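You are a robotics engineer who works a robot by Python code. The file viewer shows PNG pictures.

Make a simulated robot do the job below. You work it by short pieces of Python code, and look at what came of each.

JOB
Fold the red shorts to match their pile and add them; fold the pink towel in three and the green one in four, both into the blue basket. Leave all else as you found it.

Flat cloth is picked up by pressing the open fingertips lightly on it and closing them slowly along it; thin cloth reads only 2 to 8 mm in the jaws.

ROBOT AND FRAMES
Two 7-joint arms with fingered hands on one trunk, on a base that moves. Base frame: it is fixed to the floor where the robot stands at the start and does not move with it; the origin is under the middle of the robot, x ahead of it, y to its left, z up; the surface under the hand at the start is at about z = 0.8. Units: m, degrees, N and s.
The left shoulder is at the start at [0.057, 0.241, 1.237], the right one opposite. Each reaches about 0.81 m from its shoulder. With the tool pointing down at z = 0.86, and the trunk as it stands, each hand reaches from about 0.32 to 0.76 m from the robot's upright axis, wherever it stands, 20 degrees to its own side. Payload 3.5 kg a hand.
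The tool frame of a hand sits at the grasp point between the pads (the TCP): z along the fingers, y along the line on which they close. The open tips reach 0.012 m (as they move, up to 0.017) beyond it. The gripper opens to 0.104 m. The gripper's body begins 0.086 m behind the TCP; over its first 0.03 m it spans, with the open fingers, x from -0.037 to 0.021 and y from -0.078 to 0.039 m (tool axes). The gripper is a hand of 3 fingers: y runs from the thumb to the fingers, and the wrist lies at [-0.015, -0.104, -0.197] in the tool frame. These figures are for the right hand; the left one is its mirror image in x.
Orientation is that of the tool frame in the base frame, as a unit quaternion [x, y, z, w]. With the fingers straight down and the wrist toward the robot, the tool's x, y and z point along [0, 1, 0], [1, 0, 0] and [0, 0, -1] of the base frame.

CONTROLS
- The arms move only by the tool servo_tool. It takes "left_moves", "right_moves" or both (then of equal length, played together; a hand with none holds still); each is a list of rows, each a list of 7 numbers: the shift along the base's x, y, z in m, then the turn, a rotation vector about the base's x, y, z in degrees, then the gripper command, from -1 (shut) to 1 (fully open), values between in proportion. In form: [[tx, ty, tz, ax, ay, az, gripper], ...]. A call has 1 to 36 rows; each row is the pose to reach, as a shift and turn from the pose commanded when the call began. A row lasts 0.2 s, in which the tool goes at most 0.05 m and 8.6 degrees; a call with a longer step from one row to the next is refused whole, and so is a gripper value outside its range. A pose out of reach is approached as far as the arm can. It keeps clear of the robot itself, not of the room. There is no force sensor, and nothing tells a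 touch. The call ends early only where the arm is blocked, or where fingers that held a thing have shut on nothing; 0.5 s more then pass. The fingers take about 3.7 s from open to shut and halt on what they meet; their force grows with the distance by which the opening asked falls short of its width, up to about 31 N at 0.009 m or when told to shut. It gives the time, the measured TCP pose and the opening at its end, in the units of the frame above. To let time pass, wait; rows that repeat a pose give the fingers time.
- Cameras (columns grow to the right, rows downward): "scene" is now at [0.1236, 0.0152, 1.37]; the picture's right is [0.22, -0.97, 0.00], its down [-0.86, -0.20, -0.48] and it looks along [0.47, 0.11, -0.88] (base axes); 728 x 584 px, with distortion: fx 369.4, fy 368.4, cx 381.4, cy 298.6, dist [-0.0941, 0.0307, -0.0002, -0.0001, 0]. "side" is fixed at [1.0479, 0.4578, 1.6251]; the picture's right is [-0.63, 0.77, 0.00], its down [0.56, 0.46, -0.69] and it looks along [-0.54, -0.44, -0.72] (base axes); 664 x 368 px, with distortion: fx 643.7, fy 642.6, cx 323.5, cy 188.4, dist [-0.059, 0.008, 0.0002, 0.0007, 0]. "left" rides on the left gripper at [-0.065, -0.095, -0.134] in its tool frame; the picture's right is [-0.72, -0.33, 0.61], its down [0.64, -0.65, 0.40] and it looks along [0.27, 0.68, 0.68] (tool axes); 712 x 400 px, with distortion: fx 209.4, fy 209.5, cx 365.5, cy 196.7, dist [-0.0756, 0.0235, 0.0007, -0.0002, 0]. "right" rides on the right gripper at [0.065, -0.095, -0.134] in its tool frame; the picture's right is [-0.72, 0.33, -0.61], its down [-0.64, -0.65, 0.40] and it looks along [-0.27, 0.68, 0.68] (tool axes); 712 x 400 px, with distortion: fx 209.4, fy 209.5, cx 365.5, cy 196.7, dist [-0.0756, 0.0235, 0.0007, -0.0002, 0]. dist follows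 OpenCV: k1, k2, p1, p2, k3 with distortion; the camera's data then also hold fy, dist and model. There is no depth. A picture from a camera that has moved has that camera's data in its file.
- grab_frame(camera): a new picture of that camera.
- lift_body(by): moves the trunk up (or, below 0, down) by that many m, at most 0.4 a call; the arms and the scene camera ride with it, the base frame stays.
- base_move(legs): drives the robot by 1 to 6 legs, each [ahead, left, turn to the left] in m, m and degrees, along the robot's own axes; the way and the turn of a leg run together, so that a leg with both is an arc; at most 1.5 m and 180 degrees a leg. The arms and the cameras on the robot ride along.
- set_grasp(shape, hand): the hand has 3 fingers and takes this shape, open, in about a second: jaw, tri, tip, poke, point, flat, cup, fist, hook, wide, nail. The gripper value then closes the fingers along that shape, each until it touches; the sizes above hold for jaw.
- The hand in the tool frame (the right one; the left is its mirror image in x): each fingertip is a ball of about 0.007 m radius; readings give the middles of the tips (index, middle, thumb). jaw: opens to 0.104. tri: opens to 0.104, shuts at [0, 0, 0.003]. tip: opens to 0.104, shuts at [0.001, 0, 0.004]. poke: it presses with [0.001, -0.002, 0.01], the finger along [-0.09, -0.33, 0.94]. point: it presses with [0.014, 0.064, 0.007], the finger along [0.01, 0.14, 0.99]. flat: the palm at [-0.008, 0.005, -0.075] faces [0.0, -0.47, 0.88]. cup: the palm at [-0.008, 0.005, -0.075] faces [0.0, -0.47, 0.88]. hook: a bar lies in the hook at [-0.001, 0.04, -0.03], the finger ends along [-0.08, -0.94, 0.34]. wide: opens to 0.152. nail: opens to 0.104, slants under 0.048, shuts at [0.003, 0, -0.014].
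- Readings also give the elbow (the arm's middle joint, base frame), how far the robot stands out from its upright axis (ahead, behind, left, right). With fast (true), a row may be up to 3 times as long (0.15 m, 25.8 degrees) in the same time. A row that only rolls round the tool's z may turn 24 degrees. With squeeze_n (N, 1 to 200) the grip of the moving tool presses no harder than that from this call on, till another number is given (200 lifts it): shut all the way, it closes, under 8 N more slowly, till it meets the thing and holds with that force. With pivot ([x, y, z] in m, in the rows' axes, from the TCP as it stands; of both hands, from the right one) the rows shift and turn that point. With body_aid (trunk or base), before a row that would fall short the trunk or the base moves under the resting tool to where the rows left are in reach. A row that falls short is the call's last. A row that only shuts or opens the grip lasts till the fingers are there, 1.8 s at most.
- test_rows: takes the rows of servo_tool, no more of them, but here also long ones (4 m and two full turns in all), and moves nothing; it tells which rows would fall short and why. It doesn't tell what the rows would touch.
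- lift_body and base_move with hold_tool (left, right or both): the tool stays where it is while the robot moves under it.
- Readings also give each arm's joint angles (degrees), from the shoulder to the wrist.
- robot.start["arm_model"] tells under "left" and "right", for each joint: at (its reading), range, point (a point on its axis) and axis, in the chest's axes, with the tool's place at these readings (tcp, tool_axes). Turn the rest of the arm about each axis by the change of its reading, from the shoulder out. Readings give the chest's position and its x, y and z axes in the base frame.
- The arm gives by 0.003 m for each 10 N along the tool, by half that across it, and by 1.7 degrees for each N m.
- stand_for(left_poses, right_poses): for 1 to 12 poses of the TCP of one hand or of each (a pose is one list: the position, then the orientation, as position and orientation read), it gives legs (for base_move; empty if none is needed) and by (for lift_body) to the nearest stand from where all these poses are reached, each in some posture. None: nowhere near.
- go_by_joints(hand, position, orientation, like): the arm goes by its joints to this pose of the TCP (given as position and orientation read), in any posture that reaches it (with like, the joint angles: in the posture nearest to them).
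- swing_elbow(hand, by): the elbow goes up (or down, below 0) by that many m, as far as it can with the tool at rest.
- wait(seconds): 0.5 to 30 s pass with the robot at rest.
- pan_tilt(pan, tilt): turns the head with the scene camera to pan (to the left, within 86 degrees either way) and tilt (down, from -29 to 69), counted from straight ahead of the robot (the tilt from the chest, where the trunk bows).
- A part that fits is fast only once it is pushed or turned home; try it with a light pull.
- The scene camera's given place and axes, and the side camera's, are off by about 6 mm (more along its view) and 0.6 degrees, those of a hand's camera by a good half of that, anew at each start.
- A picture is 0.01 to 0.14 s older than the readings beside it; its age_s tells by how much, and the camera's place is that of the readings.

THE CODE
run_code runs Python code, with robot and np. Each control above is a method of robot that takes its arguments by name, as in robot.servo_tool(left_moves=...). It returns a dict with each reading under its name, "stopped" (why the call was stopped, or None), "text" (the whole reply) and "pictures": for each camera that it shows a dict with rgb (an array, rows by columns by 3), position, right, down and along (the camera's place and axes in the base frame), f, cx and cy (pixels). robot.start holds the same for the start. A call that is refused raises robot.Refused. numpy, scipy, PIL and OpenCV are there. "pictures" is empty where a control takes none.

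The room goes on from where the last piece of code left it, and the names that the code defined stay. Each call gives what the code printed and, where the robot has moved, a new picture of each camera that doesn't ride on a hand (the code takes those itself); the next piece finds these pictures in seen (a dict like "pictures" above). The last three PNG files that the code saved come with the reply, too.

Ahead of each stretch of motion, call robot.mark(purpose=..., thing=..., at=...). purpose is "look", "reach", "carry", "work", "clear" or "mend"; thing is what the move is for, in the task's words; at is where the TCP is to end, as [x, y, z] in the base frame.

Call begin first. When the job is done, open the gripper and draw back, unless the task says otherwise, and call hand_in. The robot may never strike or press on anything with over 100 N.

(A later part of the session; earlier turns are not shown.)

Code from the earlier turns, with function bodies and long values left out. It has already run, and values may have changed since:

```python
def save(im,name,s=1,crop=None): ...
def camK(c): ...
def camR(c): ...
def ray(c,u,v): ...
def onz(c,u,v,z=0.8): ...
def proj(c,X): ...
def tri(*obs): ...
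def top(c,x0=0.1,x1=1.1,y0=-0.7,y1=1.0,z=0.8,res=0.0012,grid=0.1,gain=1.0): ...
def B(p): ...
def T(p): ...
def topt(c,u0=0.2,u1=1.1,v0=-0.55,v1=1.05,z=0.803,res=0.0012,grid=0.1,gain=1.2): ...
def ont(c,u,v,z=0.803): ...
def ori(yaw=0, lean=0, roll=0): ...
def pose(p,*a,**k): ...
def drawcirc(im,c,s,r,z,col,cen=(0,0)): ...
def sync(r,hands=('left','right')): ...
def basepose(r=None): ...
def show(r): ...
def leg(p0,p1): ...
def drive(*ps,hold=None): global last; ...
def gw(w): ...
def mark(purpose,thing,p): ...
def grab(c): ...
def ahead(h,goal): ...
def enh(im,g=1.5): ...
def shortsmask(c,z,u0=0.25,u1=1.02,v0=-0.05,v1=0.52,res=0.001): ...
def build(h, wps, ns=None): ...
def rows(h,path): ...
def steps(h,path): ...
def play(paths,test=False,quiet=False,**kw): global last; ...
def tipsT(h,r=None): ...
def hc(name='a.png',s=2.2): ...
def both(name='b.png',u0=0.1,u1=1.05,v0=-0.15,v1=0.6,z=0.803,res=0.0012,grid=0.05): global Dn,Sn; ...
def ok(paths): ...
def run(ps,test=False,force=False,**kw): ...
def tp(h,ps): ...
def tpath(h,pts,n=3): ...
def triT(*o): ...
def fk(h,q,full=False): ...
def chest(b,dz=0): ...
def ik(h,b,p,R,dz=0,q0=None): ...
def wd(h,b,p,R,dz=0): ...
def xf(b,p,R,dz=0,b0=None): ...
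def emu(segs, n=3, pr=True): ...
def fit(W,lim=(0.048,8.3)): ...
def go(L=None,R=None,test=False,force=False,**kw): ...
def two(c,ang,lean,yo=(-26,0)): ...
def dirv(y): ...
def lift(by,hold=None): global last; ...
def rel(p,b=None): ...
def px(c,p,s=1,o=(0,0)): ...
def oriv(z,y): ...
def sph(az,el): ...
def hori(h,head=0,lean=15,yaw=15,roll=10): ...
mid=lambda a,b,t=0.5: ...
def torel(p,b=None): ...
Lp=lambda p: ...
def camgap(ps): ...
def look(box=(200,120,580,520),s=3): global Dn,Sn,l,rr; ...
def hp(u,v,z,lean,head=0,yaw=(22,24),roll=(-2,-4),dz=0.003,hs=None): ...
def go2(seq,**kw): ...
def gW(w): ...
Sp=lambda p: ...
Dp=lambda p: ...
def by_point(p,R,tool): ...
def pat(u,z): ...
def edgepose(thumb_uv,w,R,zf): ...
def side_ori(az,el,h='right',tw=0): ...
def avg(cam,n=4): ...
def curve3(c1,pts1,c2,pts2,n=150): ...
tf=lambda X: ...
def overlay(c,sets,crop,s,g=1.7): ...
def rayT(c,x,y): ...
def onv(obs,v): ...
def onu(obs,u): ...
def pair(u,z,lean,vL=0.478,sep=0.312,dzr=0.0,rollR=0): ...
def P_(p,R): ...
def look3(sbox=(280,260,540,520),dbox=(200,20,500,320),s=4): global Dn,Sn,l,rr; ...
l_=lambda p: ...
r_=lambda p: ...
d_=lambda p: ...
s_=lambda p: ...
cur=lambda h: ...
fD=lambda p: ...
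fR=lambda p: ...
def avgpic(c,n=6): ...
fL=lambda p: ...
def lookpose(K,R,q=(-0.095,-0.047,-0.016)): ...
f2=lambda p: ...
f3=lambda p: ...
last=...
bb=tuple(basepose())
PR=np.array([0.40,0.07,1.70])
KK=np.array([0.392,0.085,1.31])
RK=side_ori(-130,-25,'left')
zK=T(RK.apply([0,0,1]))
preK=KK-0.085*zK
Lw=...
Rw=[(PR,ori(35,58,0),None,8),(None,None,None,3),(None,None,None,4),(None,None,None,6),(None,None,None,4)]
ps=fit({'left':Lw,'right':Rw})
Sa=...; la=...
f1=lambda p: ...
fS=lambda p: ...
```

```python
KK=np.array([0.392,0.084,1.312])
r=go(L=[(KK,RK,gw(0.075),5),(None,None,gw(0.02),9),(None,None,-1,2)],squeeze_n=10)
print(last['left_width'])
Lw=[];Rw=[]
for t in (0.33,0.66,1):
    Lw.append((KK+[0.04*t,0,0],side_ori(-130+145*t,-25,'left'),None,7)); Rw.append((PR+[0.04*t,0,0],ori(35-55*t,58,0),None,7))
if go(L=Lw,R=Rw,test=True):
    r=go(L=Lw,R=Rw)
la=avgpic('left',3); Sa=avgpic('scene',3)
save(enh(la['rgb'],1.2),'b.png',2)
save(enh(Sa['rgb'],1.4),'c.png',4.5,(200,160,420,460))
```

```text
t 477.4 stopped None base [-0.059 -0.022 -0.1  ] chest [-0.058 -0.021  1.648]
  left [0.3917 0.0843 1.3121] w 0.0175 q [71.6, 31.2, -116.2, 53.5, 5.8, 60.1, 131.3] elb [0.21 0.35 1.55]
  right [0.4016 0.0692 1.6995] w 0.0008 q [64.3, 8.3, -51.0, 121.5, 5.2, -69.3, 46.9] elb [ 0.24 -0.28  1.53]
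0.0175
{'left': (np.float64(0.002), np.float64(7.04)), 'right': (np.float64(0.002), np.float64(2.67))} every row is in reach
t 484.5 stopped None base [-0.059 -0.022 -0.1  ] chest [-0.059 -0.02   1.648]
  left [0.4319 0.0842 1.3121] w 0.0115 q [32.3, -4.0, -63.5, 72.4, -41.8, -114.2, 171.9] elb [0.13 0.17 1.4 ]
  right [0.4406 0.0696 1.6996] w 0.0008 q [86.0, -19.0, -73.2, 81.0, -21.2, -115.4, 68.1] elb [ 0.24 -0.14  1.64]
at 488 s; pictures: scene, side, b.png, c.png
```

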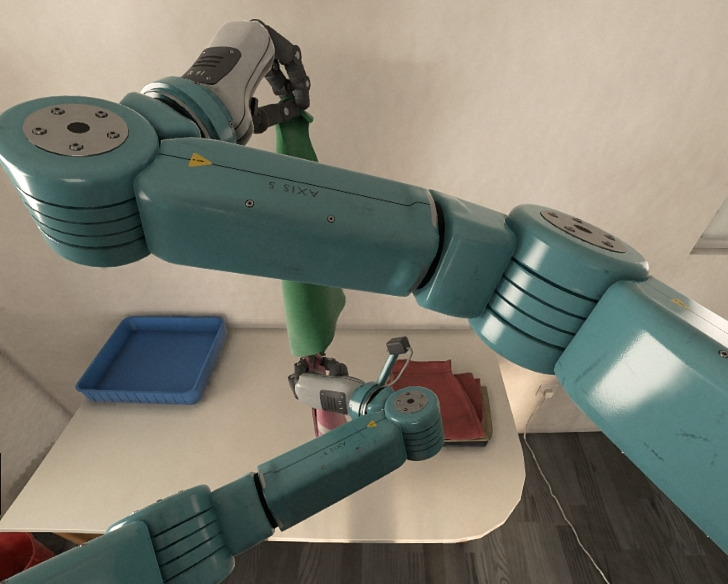

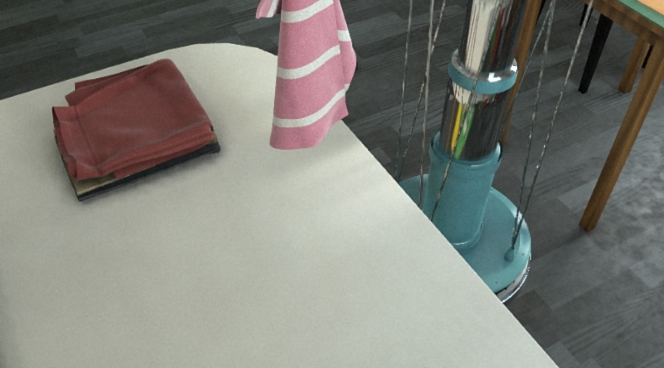

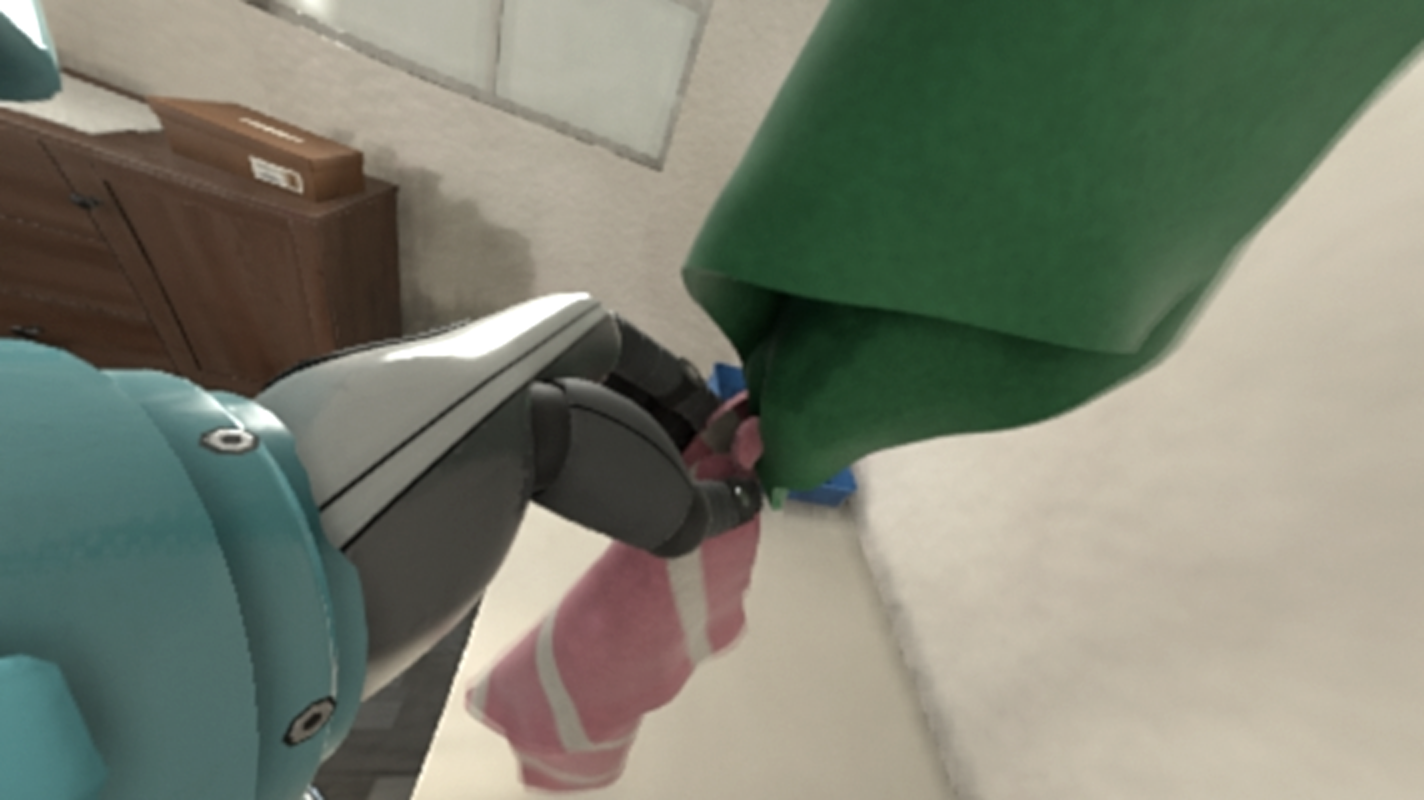

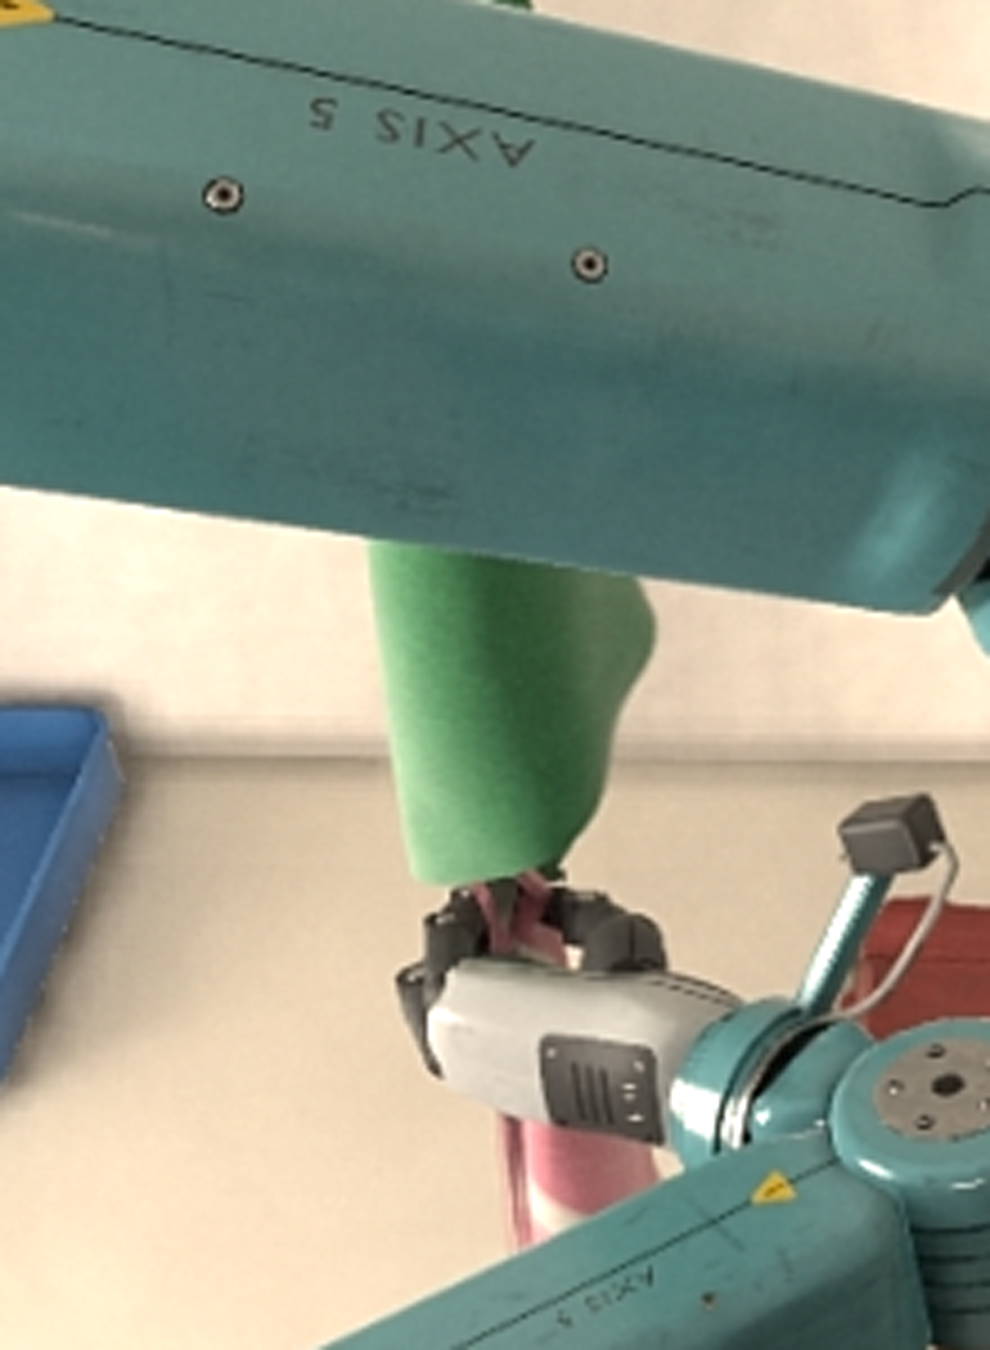

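```python
K2=KK+[0.04,0,0]
def kp(az,back,K): 
    R_=side_ori(az,-25,'left'); return (K-back*T(R_.apply([0,0,1])),R_)
Lw=[(None,None,gw(0.075),7),kp(0,0.05,K2)+(gw(0.09),3),kp(-60,0.07,KK+[0.02,0,0])+(None,8),kp(-130,0.07,KK)+(None,9)]
Rw=[(None,None,None,7),(None,None,None,3),(PR+[0.02,0,0],ori(-2,58,0),None,8),(PR,ori(15,58,0),None,9)]
if go(L=Lw,R=Rw,test=True):
    r=go(L=Lw,R=Rw)
la=avgpic('left',3); Sa=avgpic('scene',3)
save(enh(la['rgb'],1.2),'b.png',2)
save(enh(Sa['rgb'],1.4),'c.png',4,(200,160,420,500))
```

```text
{'left': (np.float64(0.0235), np.float64(7.78)), 'right': (np.float64(0.0033), np.float64(2.25))} every row is in reach
t 496.5 stopped None base [-0.059 -0.022 -0.1  ] chest [-0.059 -0.02   1.648]
  left [0.4333 0.1314 1.3416] w 0.0895 q [64.3, 26.5, -86.8, 30.0, -21.2, 78.8, 142.6] elb [0.22 0.33 1.53]
  right [0.401  0.0695 1.6994] w 0.0008 q [92.3, 6.6, -78.3, 117.3, 1.5, -95.7, 79.6] elb [ 0.26 -0.27  1.66]
at 497 s; pictures: scene, side, b.png, c.png
```

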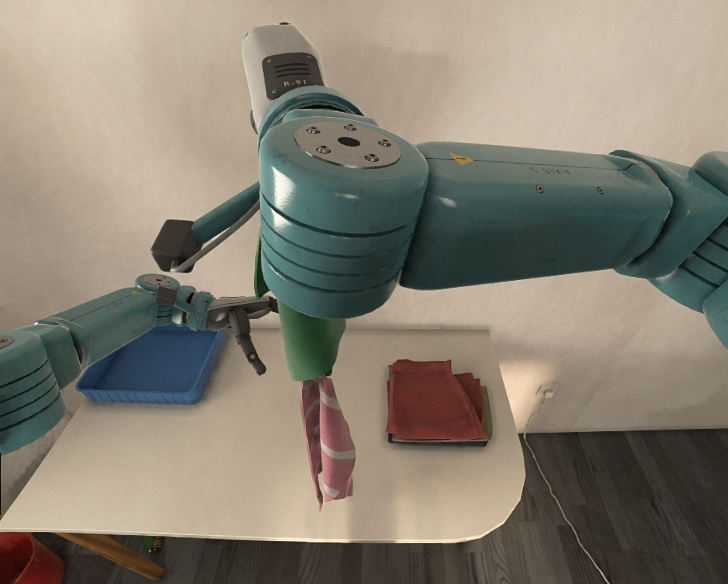

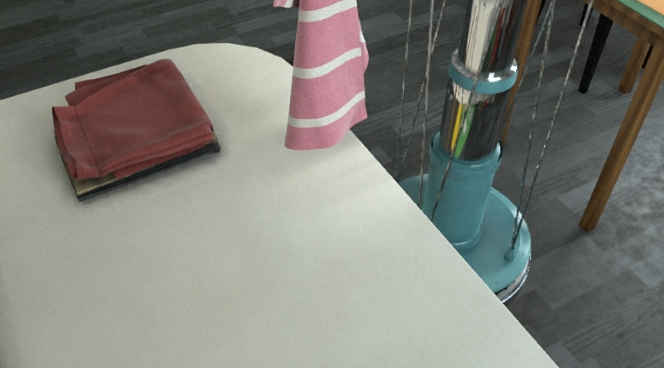

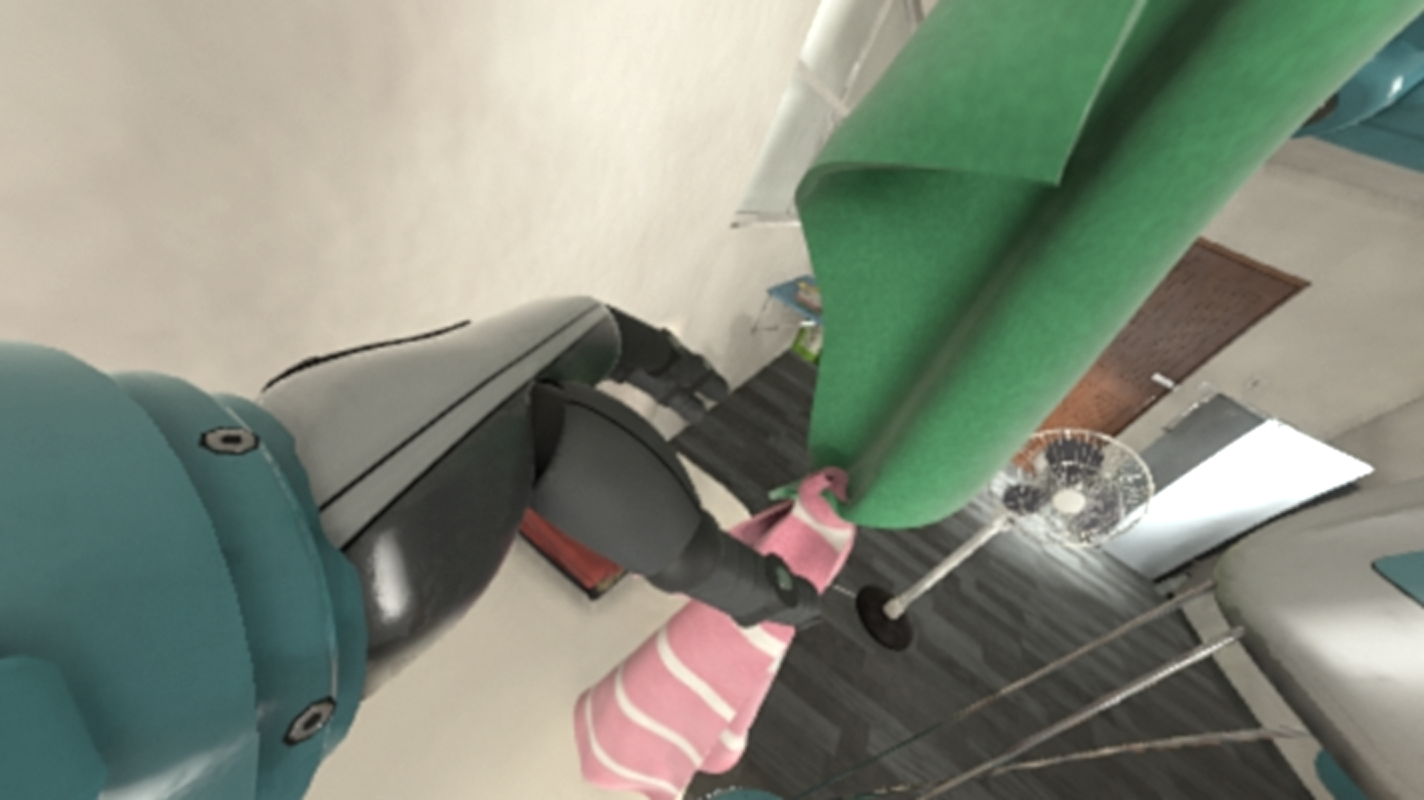

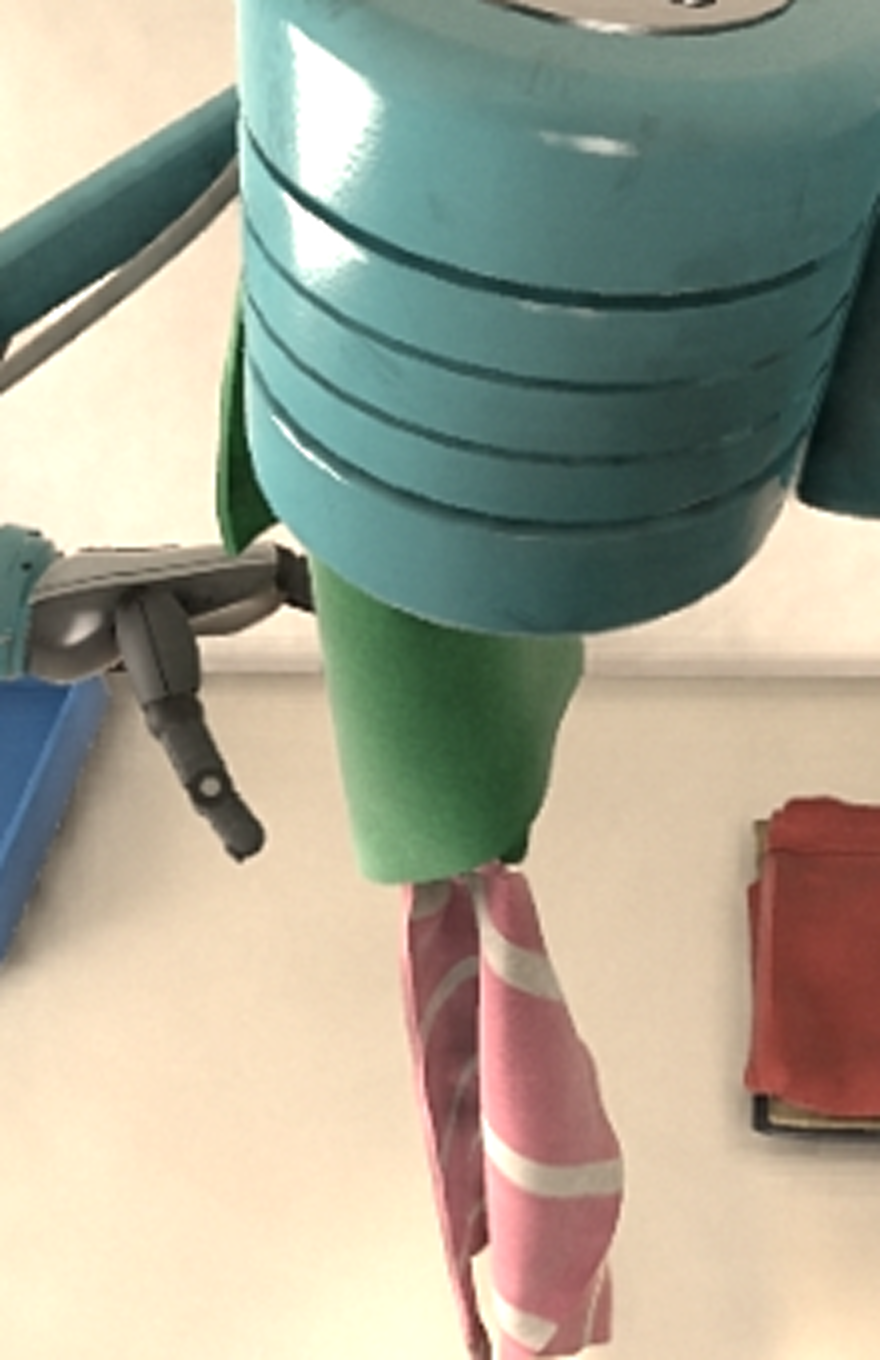

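```python
f1=lambda p:px(la,p,2); fS=lambda p:px(Sa,p,4,(200,160))
print('B side',triT(f1((852,545)),fS((408,915))))
print('G1',triT(f1((770,495)),fS((522,858))))
for p in [(410,930),(480,930),(545,930)]: print(onu(fS(p),0.395))
im=overlay(la,[([KK,KK+[0,0,0.03],KK+[0,-0.02,0]],(255,255,0))],(330,180,480,330),7,1.2)
im2=overlay(Sa,[([KK,KK+[0,0,0.03],KK+[0,-0.02,0]],(255,255,0))],(260,330,380,480),7,1.4)
save(np.hstack([im,im2]),'b.png')
```

```text
B side (array([0.3712, 0.1025, 1.3211]), array([0.0029, 0.0029]))
G1 (array([0.4188, 0.0676, 1.2888]), array([0.0007, 0.0007]))
[0.395      0.11465995 1.2704458 ]
[0.395      0.08459922 1.27092956]
[0.395      0.0568393  1.27127486]
at 497 s; pictures: b.png
```

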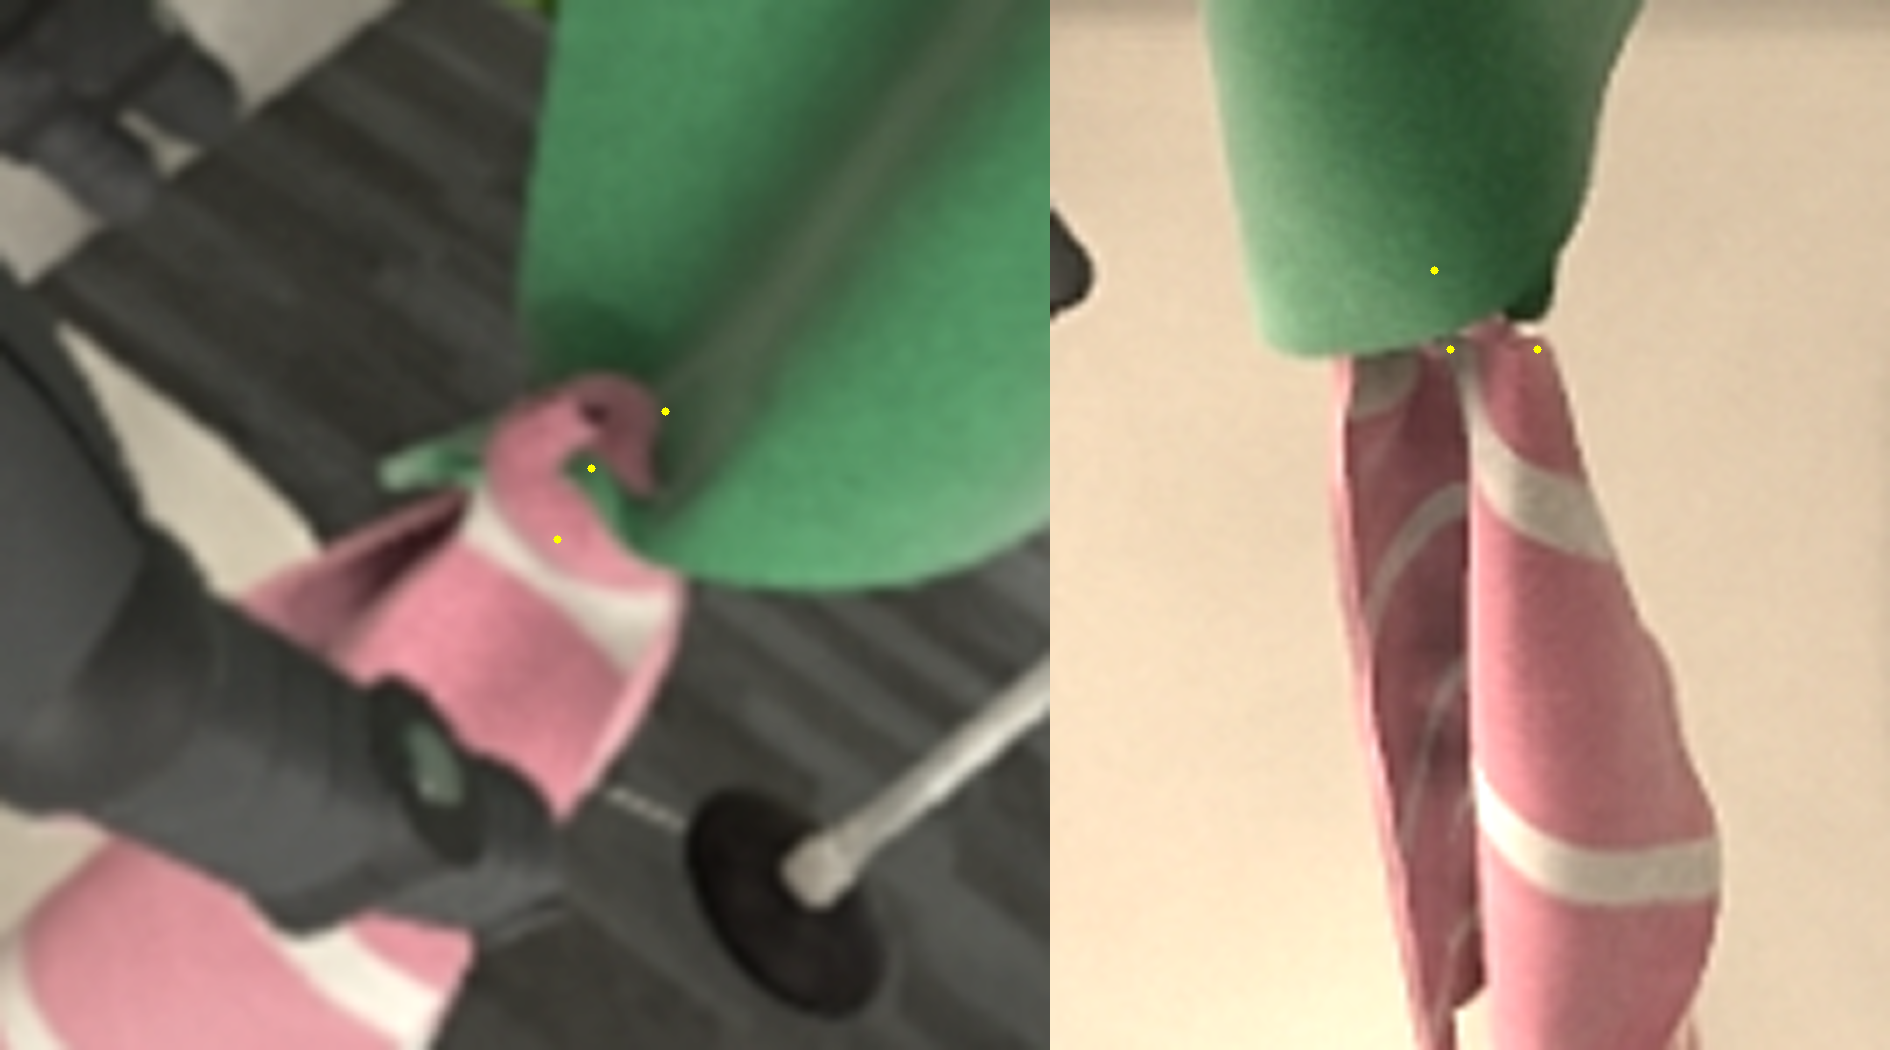

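```python
KK=np.array([0.392,0.084,1.292])
r=go(L=[(KK,RK,gw(0.08),5),(None,None,gw(0.02),9),(None,None,-1,2)])
Lw=[];Rw=[]
for t in (0.33,0.66,1):
    Lw.append((KK+[0.04*t,0,0],side_ori(-130+138*t,-25,'left'),None,7)); Rw.append((PR+[0.04*t,0,0],ori(15,58,0),None,7))
if go(L=Lw,R=Rw,test=True):
    r=go(L=Lw,R=Rw)
la=avgpic('left',3); Sa=avgpic('scene',3)
save(enh(la['rgb'],1.2),'b.png',2)
```

```text
t 503.6 stopped None base [-0.059 -0.022 -0.1  ] chest [-0.058 -0.021  1.648]
  left [0.392  0.0841 1.292 ] w 0.0132 q [57.4, 30.4, -86.9, 47.7, -21.7, 63.9, 141.1] elb [0.19 0.35 1.5 ]
  right [0.4011 0.0693 1.6994] w 0.0008 q [92.3, 6.6, -78.3, 117.3, 1.5, -95.7, 79.6] elb [ 0.26 -0.27  1.66]
{'left': (np.float64(0.002), np.float64(6.7)), 'right': (np.float64(0.002), np.float64(0.0))} every row is in reach
t 510.8 stopped None base [-0.059 -0.022 -0.1  ] chest [-0.058 -0.021  1.648]
  left [0.4319 0.0839 1.2919] w 0.0112 q [25.5, -1.7, -59.5, 76.4, -48.7, -104.5, 168.4] elb [0.1  0.19 1.38]
  right [0.4405 0.0698 1.6996] w 0.0008 q [92.1, 8.0, -79.0, 110.5, 1.3, -87.4, 80.0] elb [ 0.26 -0.28  1.66]
at 512 s; pictures: scene, side, b.png
```

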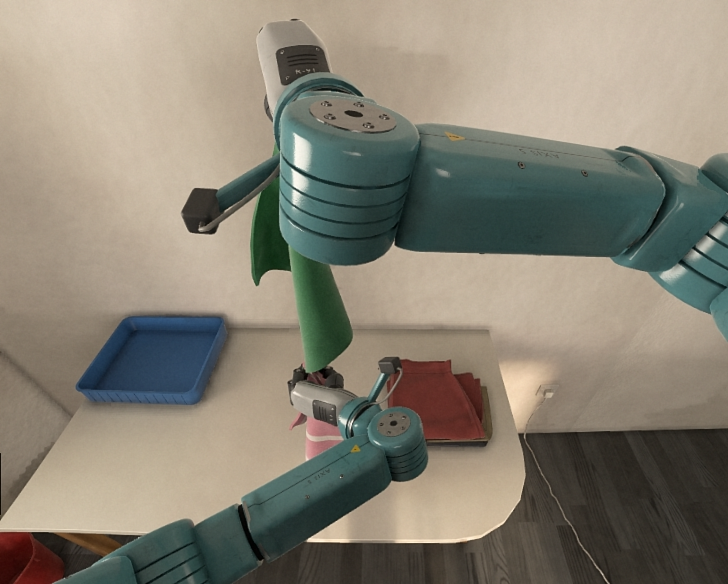

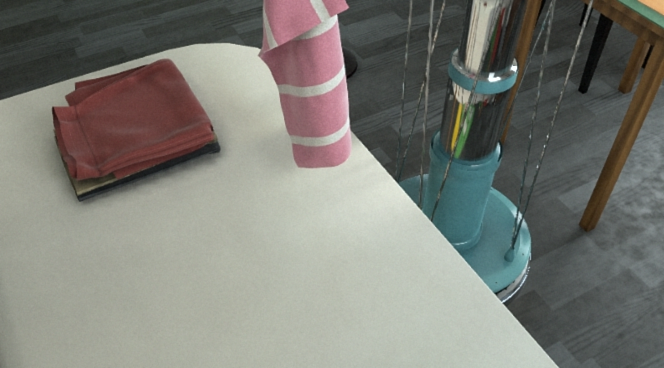

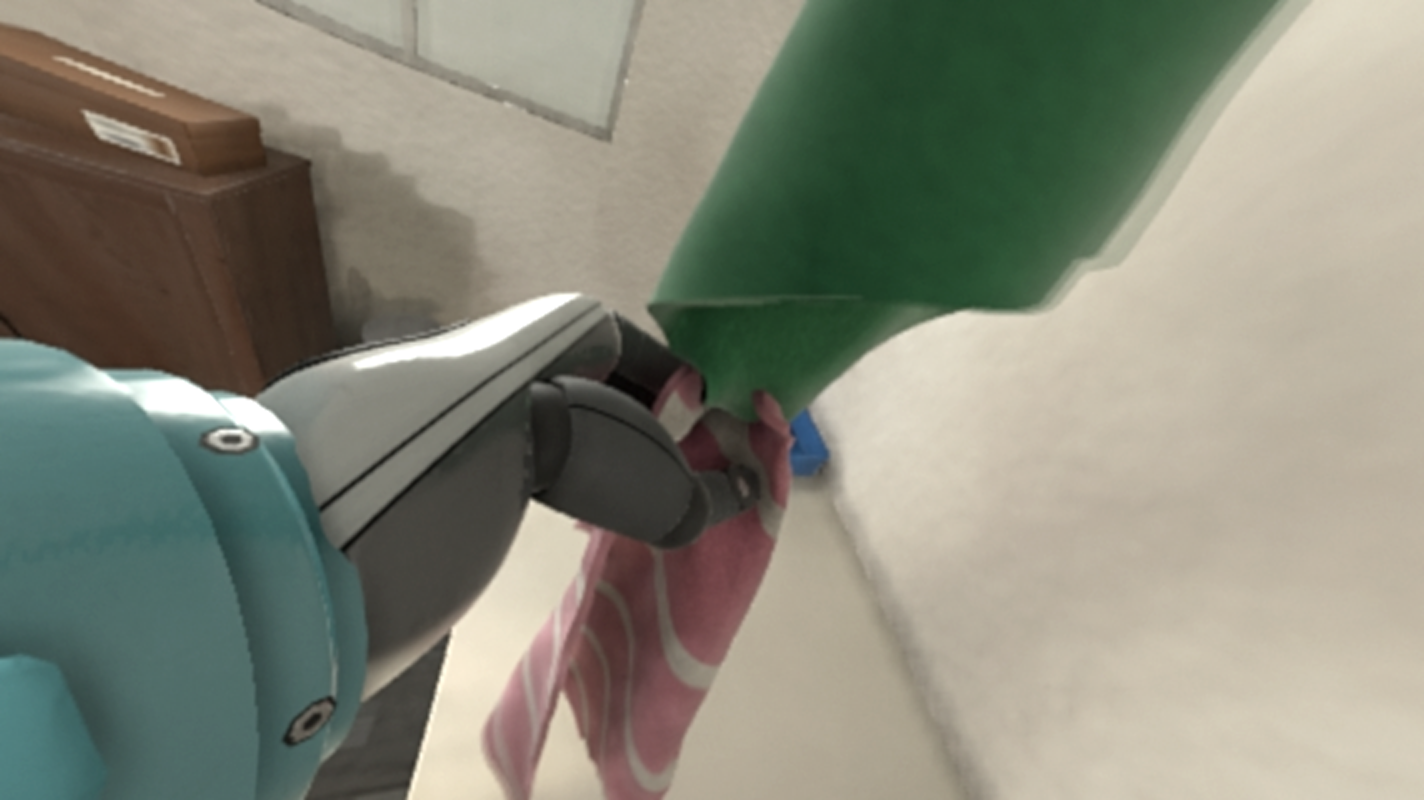

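```python
Lw=[(None,None,gw(0.075),7),kp(-5,0.05,KK+[0.04,0,0])+(gw(0.09),3),kp(-60,0.075,KK+[0.02,0,0])+(None,8),kp(-125,0.075,KK)+(None,9)]
Rw=[(None,None,None,7),(None,None,None,3),(PR+[0.02,0,0],ori(20,58,0),None,8),(PR,ori(25,58,0),None,9)]
r=go(L=Lw,R=Rw)
last=robot.swing_elbow(hand='right',by=-0.16); sync(last); show(last)
la=avgpic('left',3); Sa=avgpic('scene',3)
save(enh(la['rgb'],1.2),'b.png',2)
save(enh(Sa['rgb'],1.4),'c.png',3.5,(200,120,420,520))
```

```text
t 521.0 stopped None base [-0.059 -0.022 -0.1  ] chest [-0.059 -0.021  1.648]
  left [0.4316 0.1389 1.3235] w 0.0909 q [59.9, 31.0, -81.4, 37.3, -24.1, 72.0, 143.6] elb [0.2  0.35 1.51]
  right [0.4009 0.0695 1.6997] w 0.0008 q [91.3, 14.0, -77.3, 120.8, 4.2, -81.9, 80.0] elb [ 0.26 -0.31  1.66]
t 522.9 stopped None base [-0.059 -0.022 -0.1  ] chest [-0.058 -0.021  1.648]
  left [0.4319 0.1387 1.3236] w 0.0909 q [59.9, 31.0, -81.4, 37.4, -24.1, 71.9, 143.7] elb [0.2  0.35 1.52]
  right [0.401  0.0695 1.6998] w 0.0008 q [57.1, -4.4, -48.0, 120.7, -10.4, -79.8, 38.0] elb [ 0.22 -0.22  1.5 ]
at 524 s; pictures: scene, side, b.png, c.png
```

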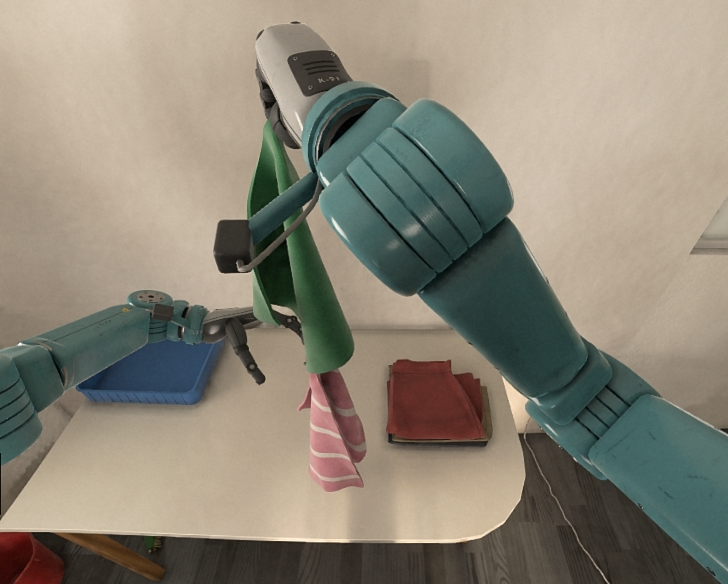

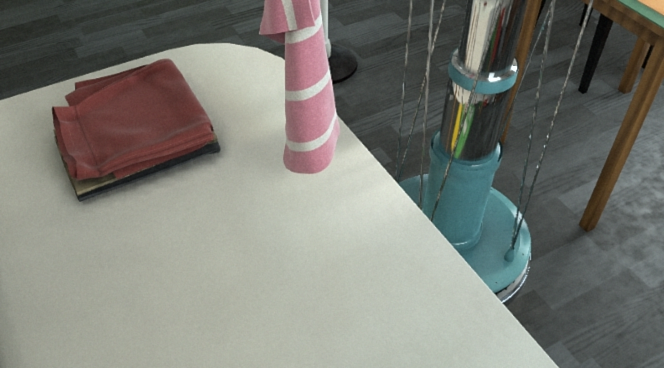

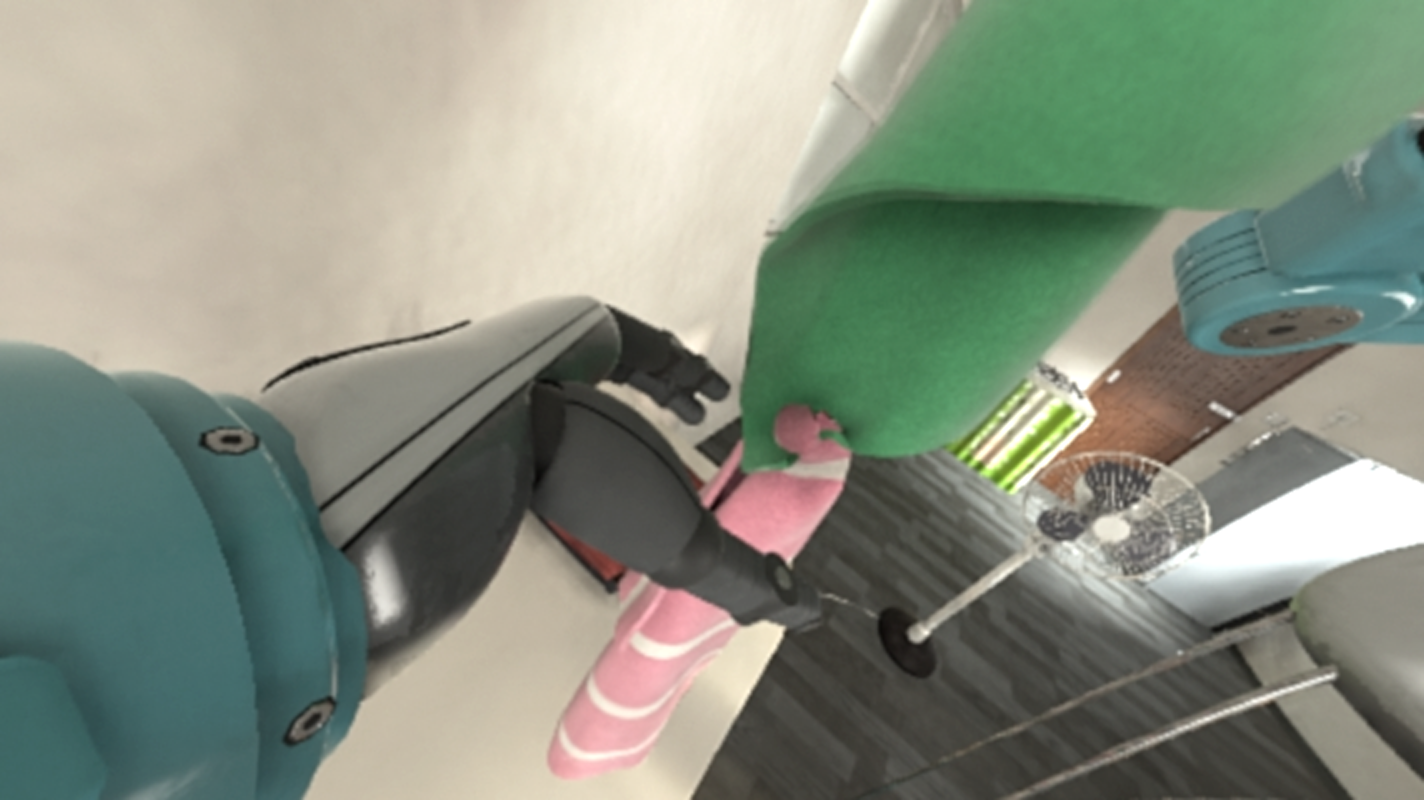

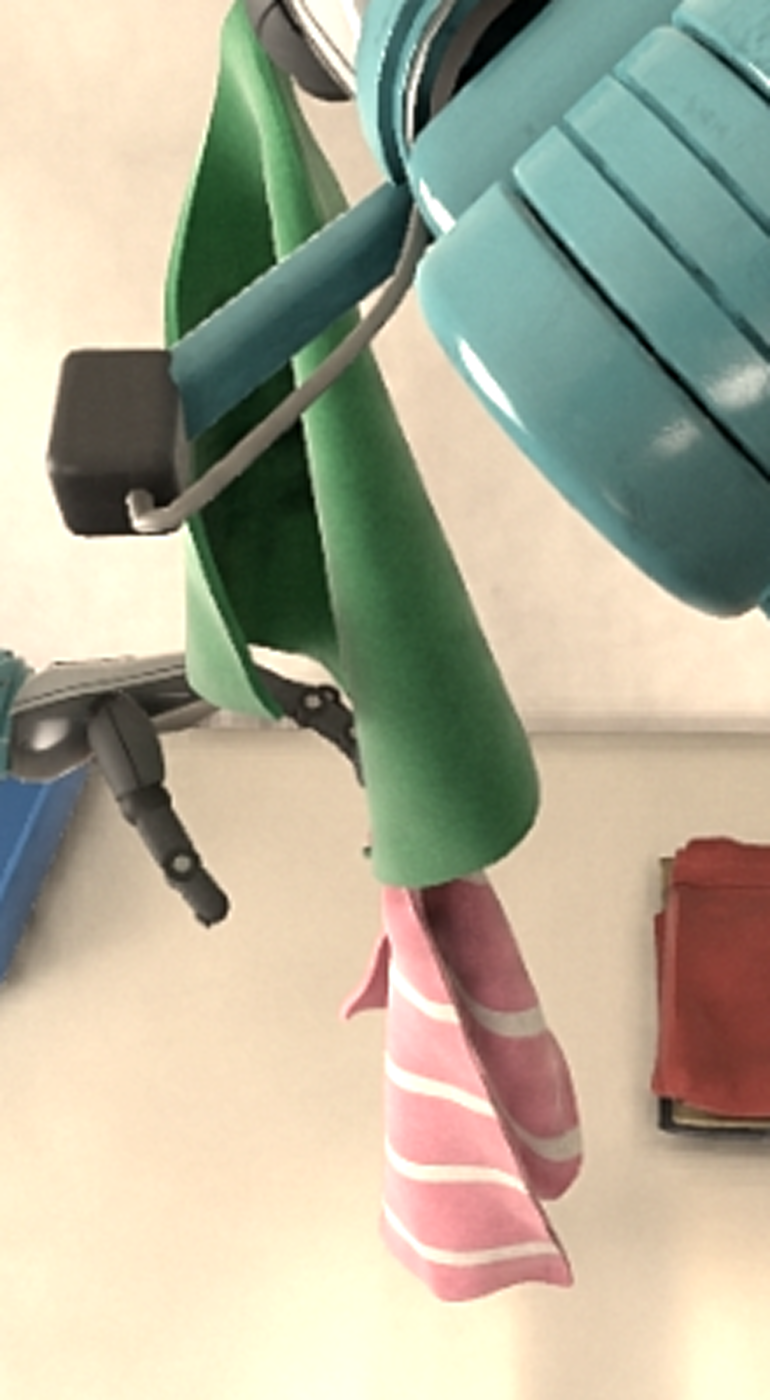

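```python
Da=avgpic('side',3)
save(enh(Da['rgb'],1.3),'a.png',6,(230,0,370,180))
save(enh(la['rgb'],1.2),'b.png',6,(260,190,450,400))
save(enh(Sa['rgb'],1.4),'c.png',8,(280,355,390,500))
```

```text
at 524 s; pictures: a.png, b.png, c.png
```

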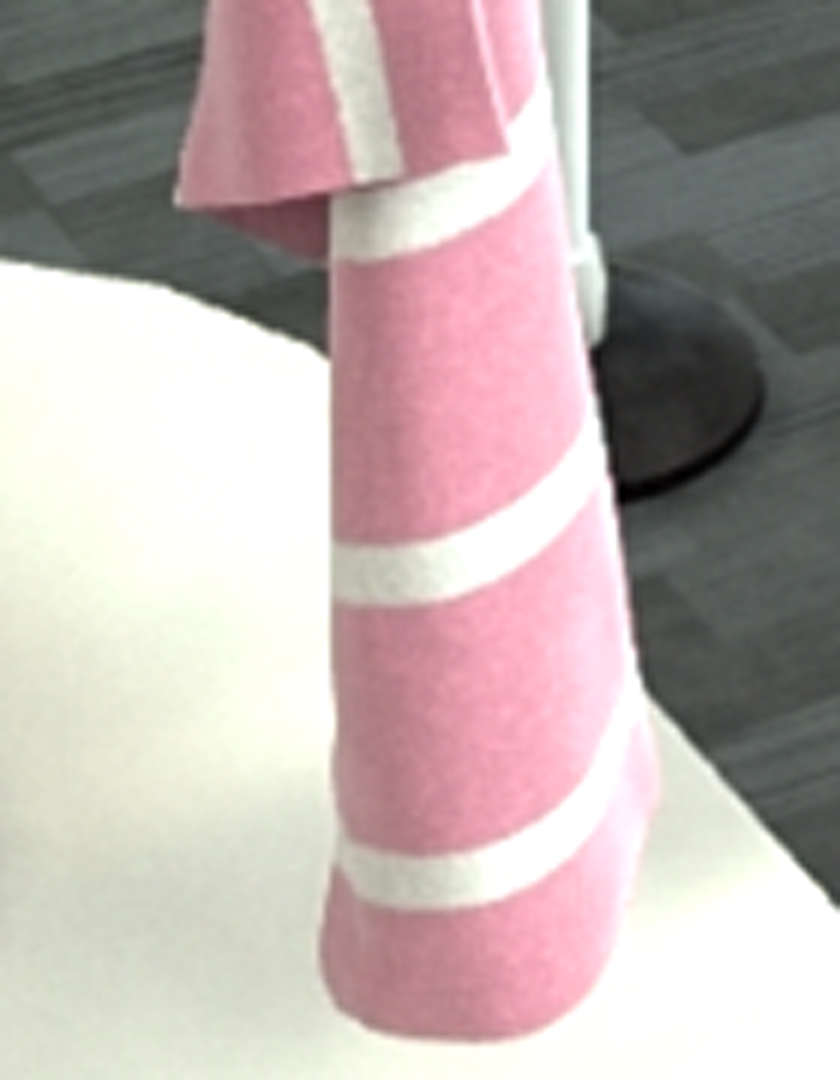

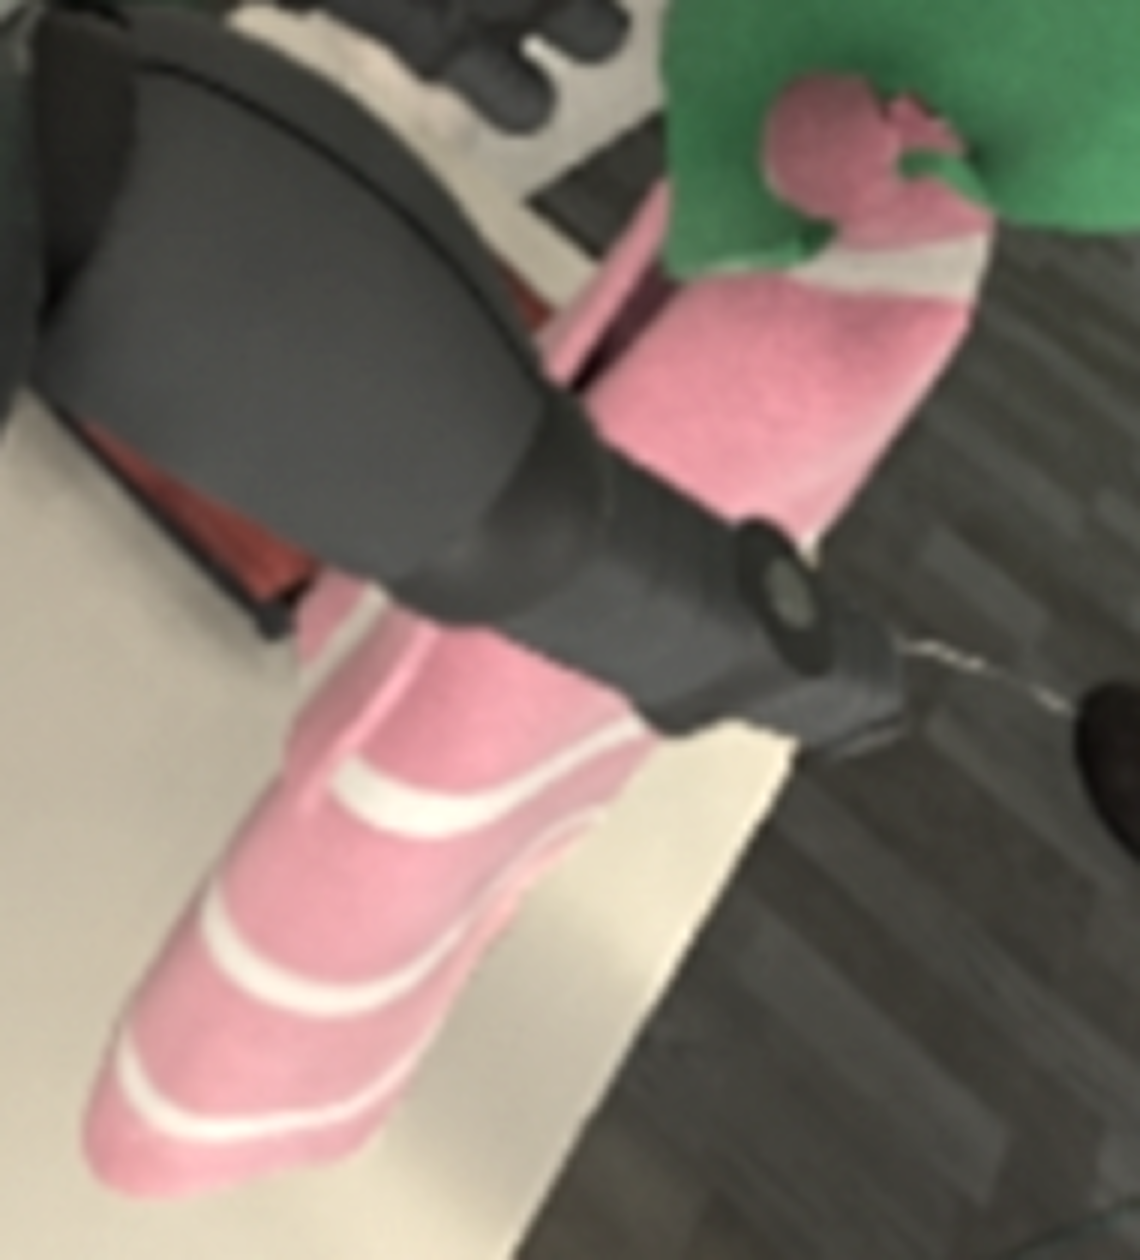

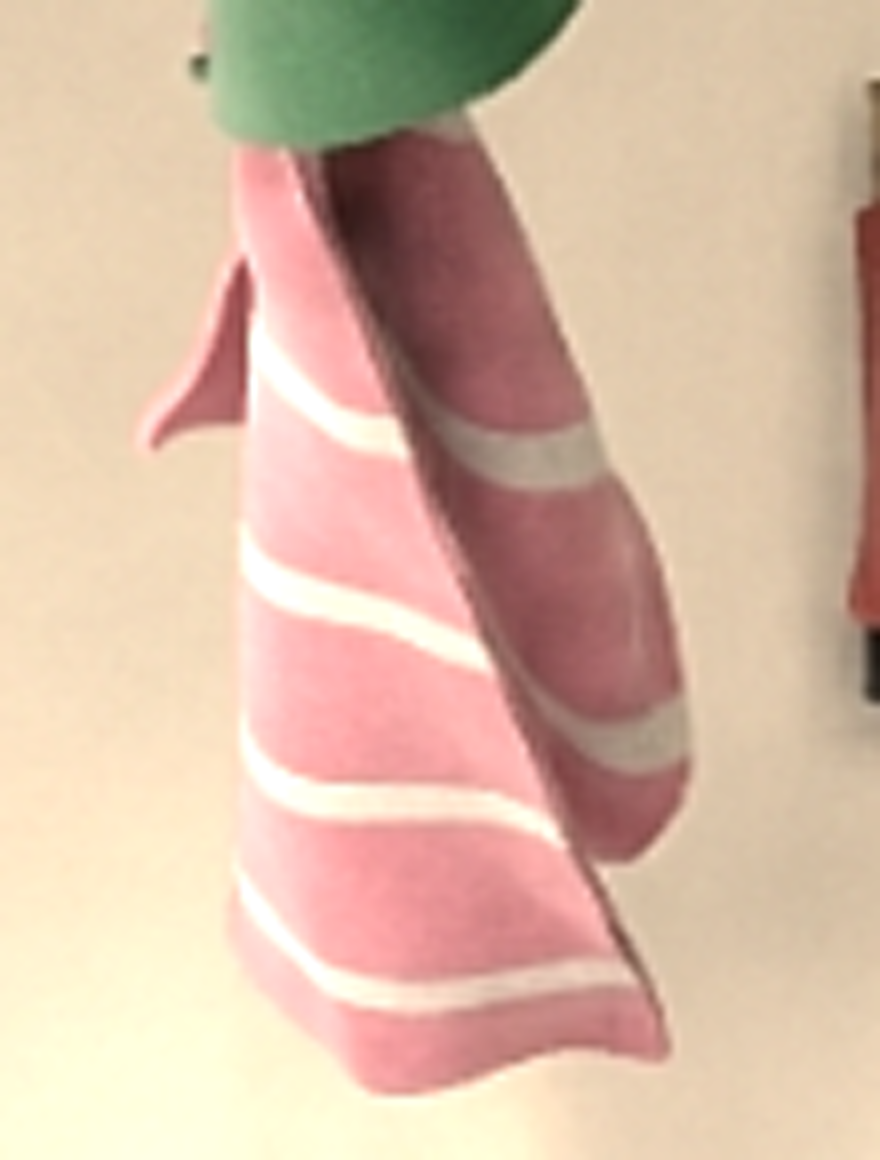

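```python
fD=lambda p:px(Da,p,6,(230,0)); fL=lambda p:px(la,p,6,(260,190)); fS=lambda p:px(Sa,p,8,(280,355))
print('A',triT(fD((508,152)),fS((150,448))),triT(fD((508,152)),fL((303,812))),triT(fS((150,448)),fL((303,812))))
curve3(fD,[(495,100),(482,50),(472,2)],fS,[(150,448),(145,425),(190,370),(225,290),(245,255)])
curve3(fD,[(495,100),(482,50),(472,2)],fL,[(303,812),(340,755),(390,690),(435,625)])
curve3(fD,[(450,166),(400,178),(352,186),(300,200)],fL,[(303,812),(285,780),(290,735),(303,690),(298,640),(298,600)])
print('knot',triT(fL((670,275)),fS((200,66))))
```

```text
A (array([0.4375, 0.1435, 1.1486]), array([0.0059, 0.0059])) (array([0.4389, 0.1425, 1.1489]), array([0.0042, 0.0042])) (array([0.4345, 0.1461, 1.1472]), array([0.0018, 0.0018]))
(495, 100) -> [185. 377.] [0.4438 0.1375 1.163 ] [0. 0.]
(482, 50) -> [198. 352.] [0.4444 0.1327 1.1734] [0. 0.]
(472, 2) -> [208. 328.] [0.4447 0.1287 1.1835] [0.0001 0.0001]
(495, 100) -> [360. 728.] [0.4385 0.1274 1.1561] [0.0001 0.0001]
(482, 50) -> [391. 689.] [0.4385 0.1213 1.1659] [0. 0.]
(472, 2) -> [415. 654.] [0.4388 0.1172 1.1762] [0.0001 0.0001]
(450, 166) -> [295. 718.] [0.4521 0.1309 1.1447] [0.0001 0.0001]
(400, 178) -> [302. 676.] [0.4594 0.1193 1.1373] [0. 0.]
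(352, 186) -> [298. 636.] [0.4678 0.111  1.1332] [0. 0.]
(300, 200) -> [298. 600.] [0.4764 0.1004 1.126 ] [0.0001 0.0001]
knot (array([0.4355, 0.1116, 1.3018]), array([0.0015, 0.0015]))
at 524 s; pictures: none, as the robot has not moved
```

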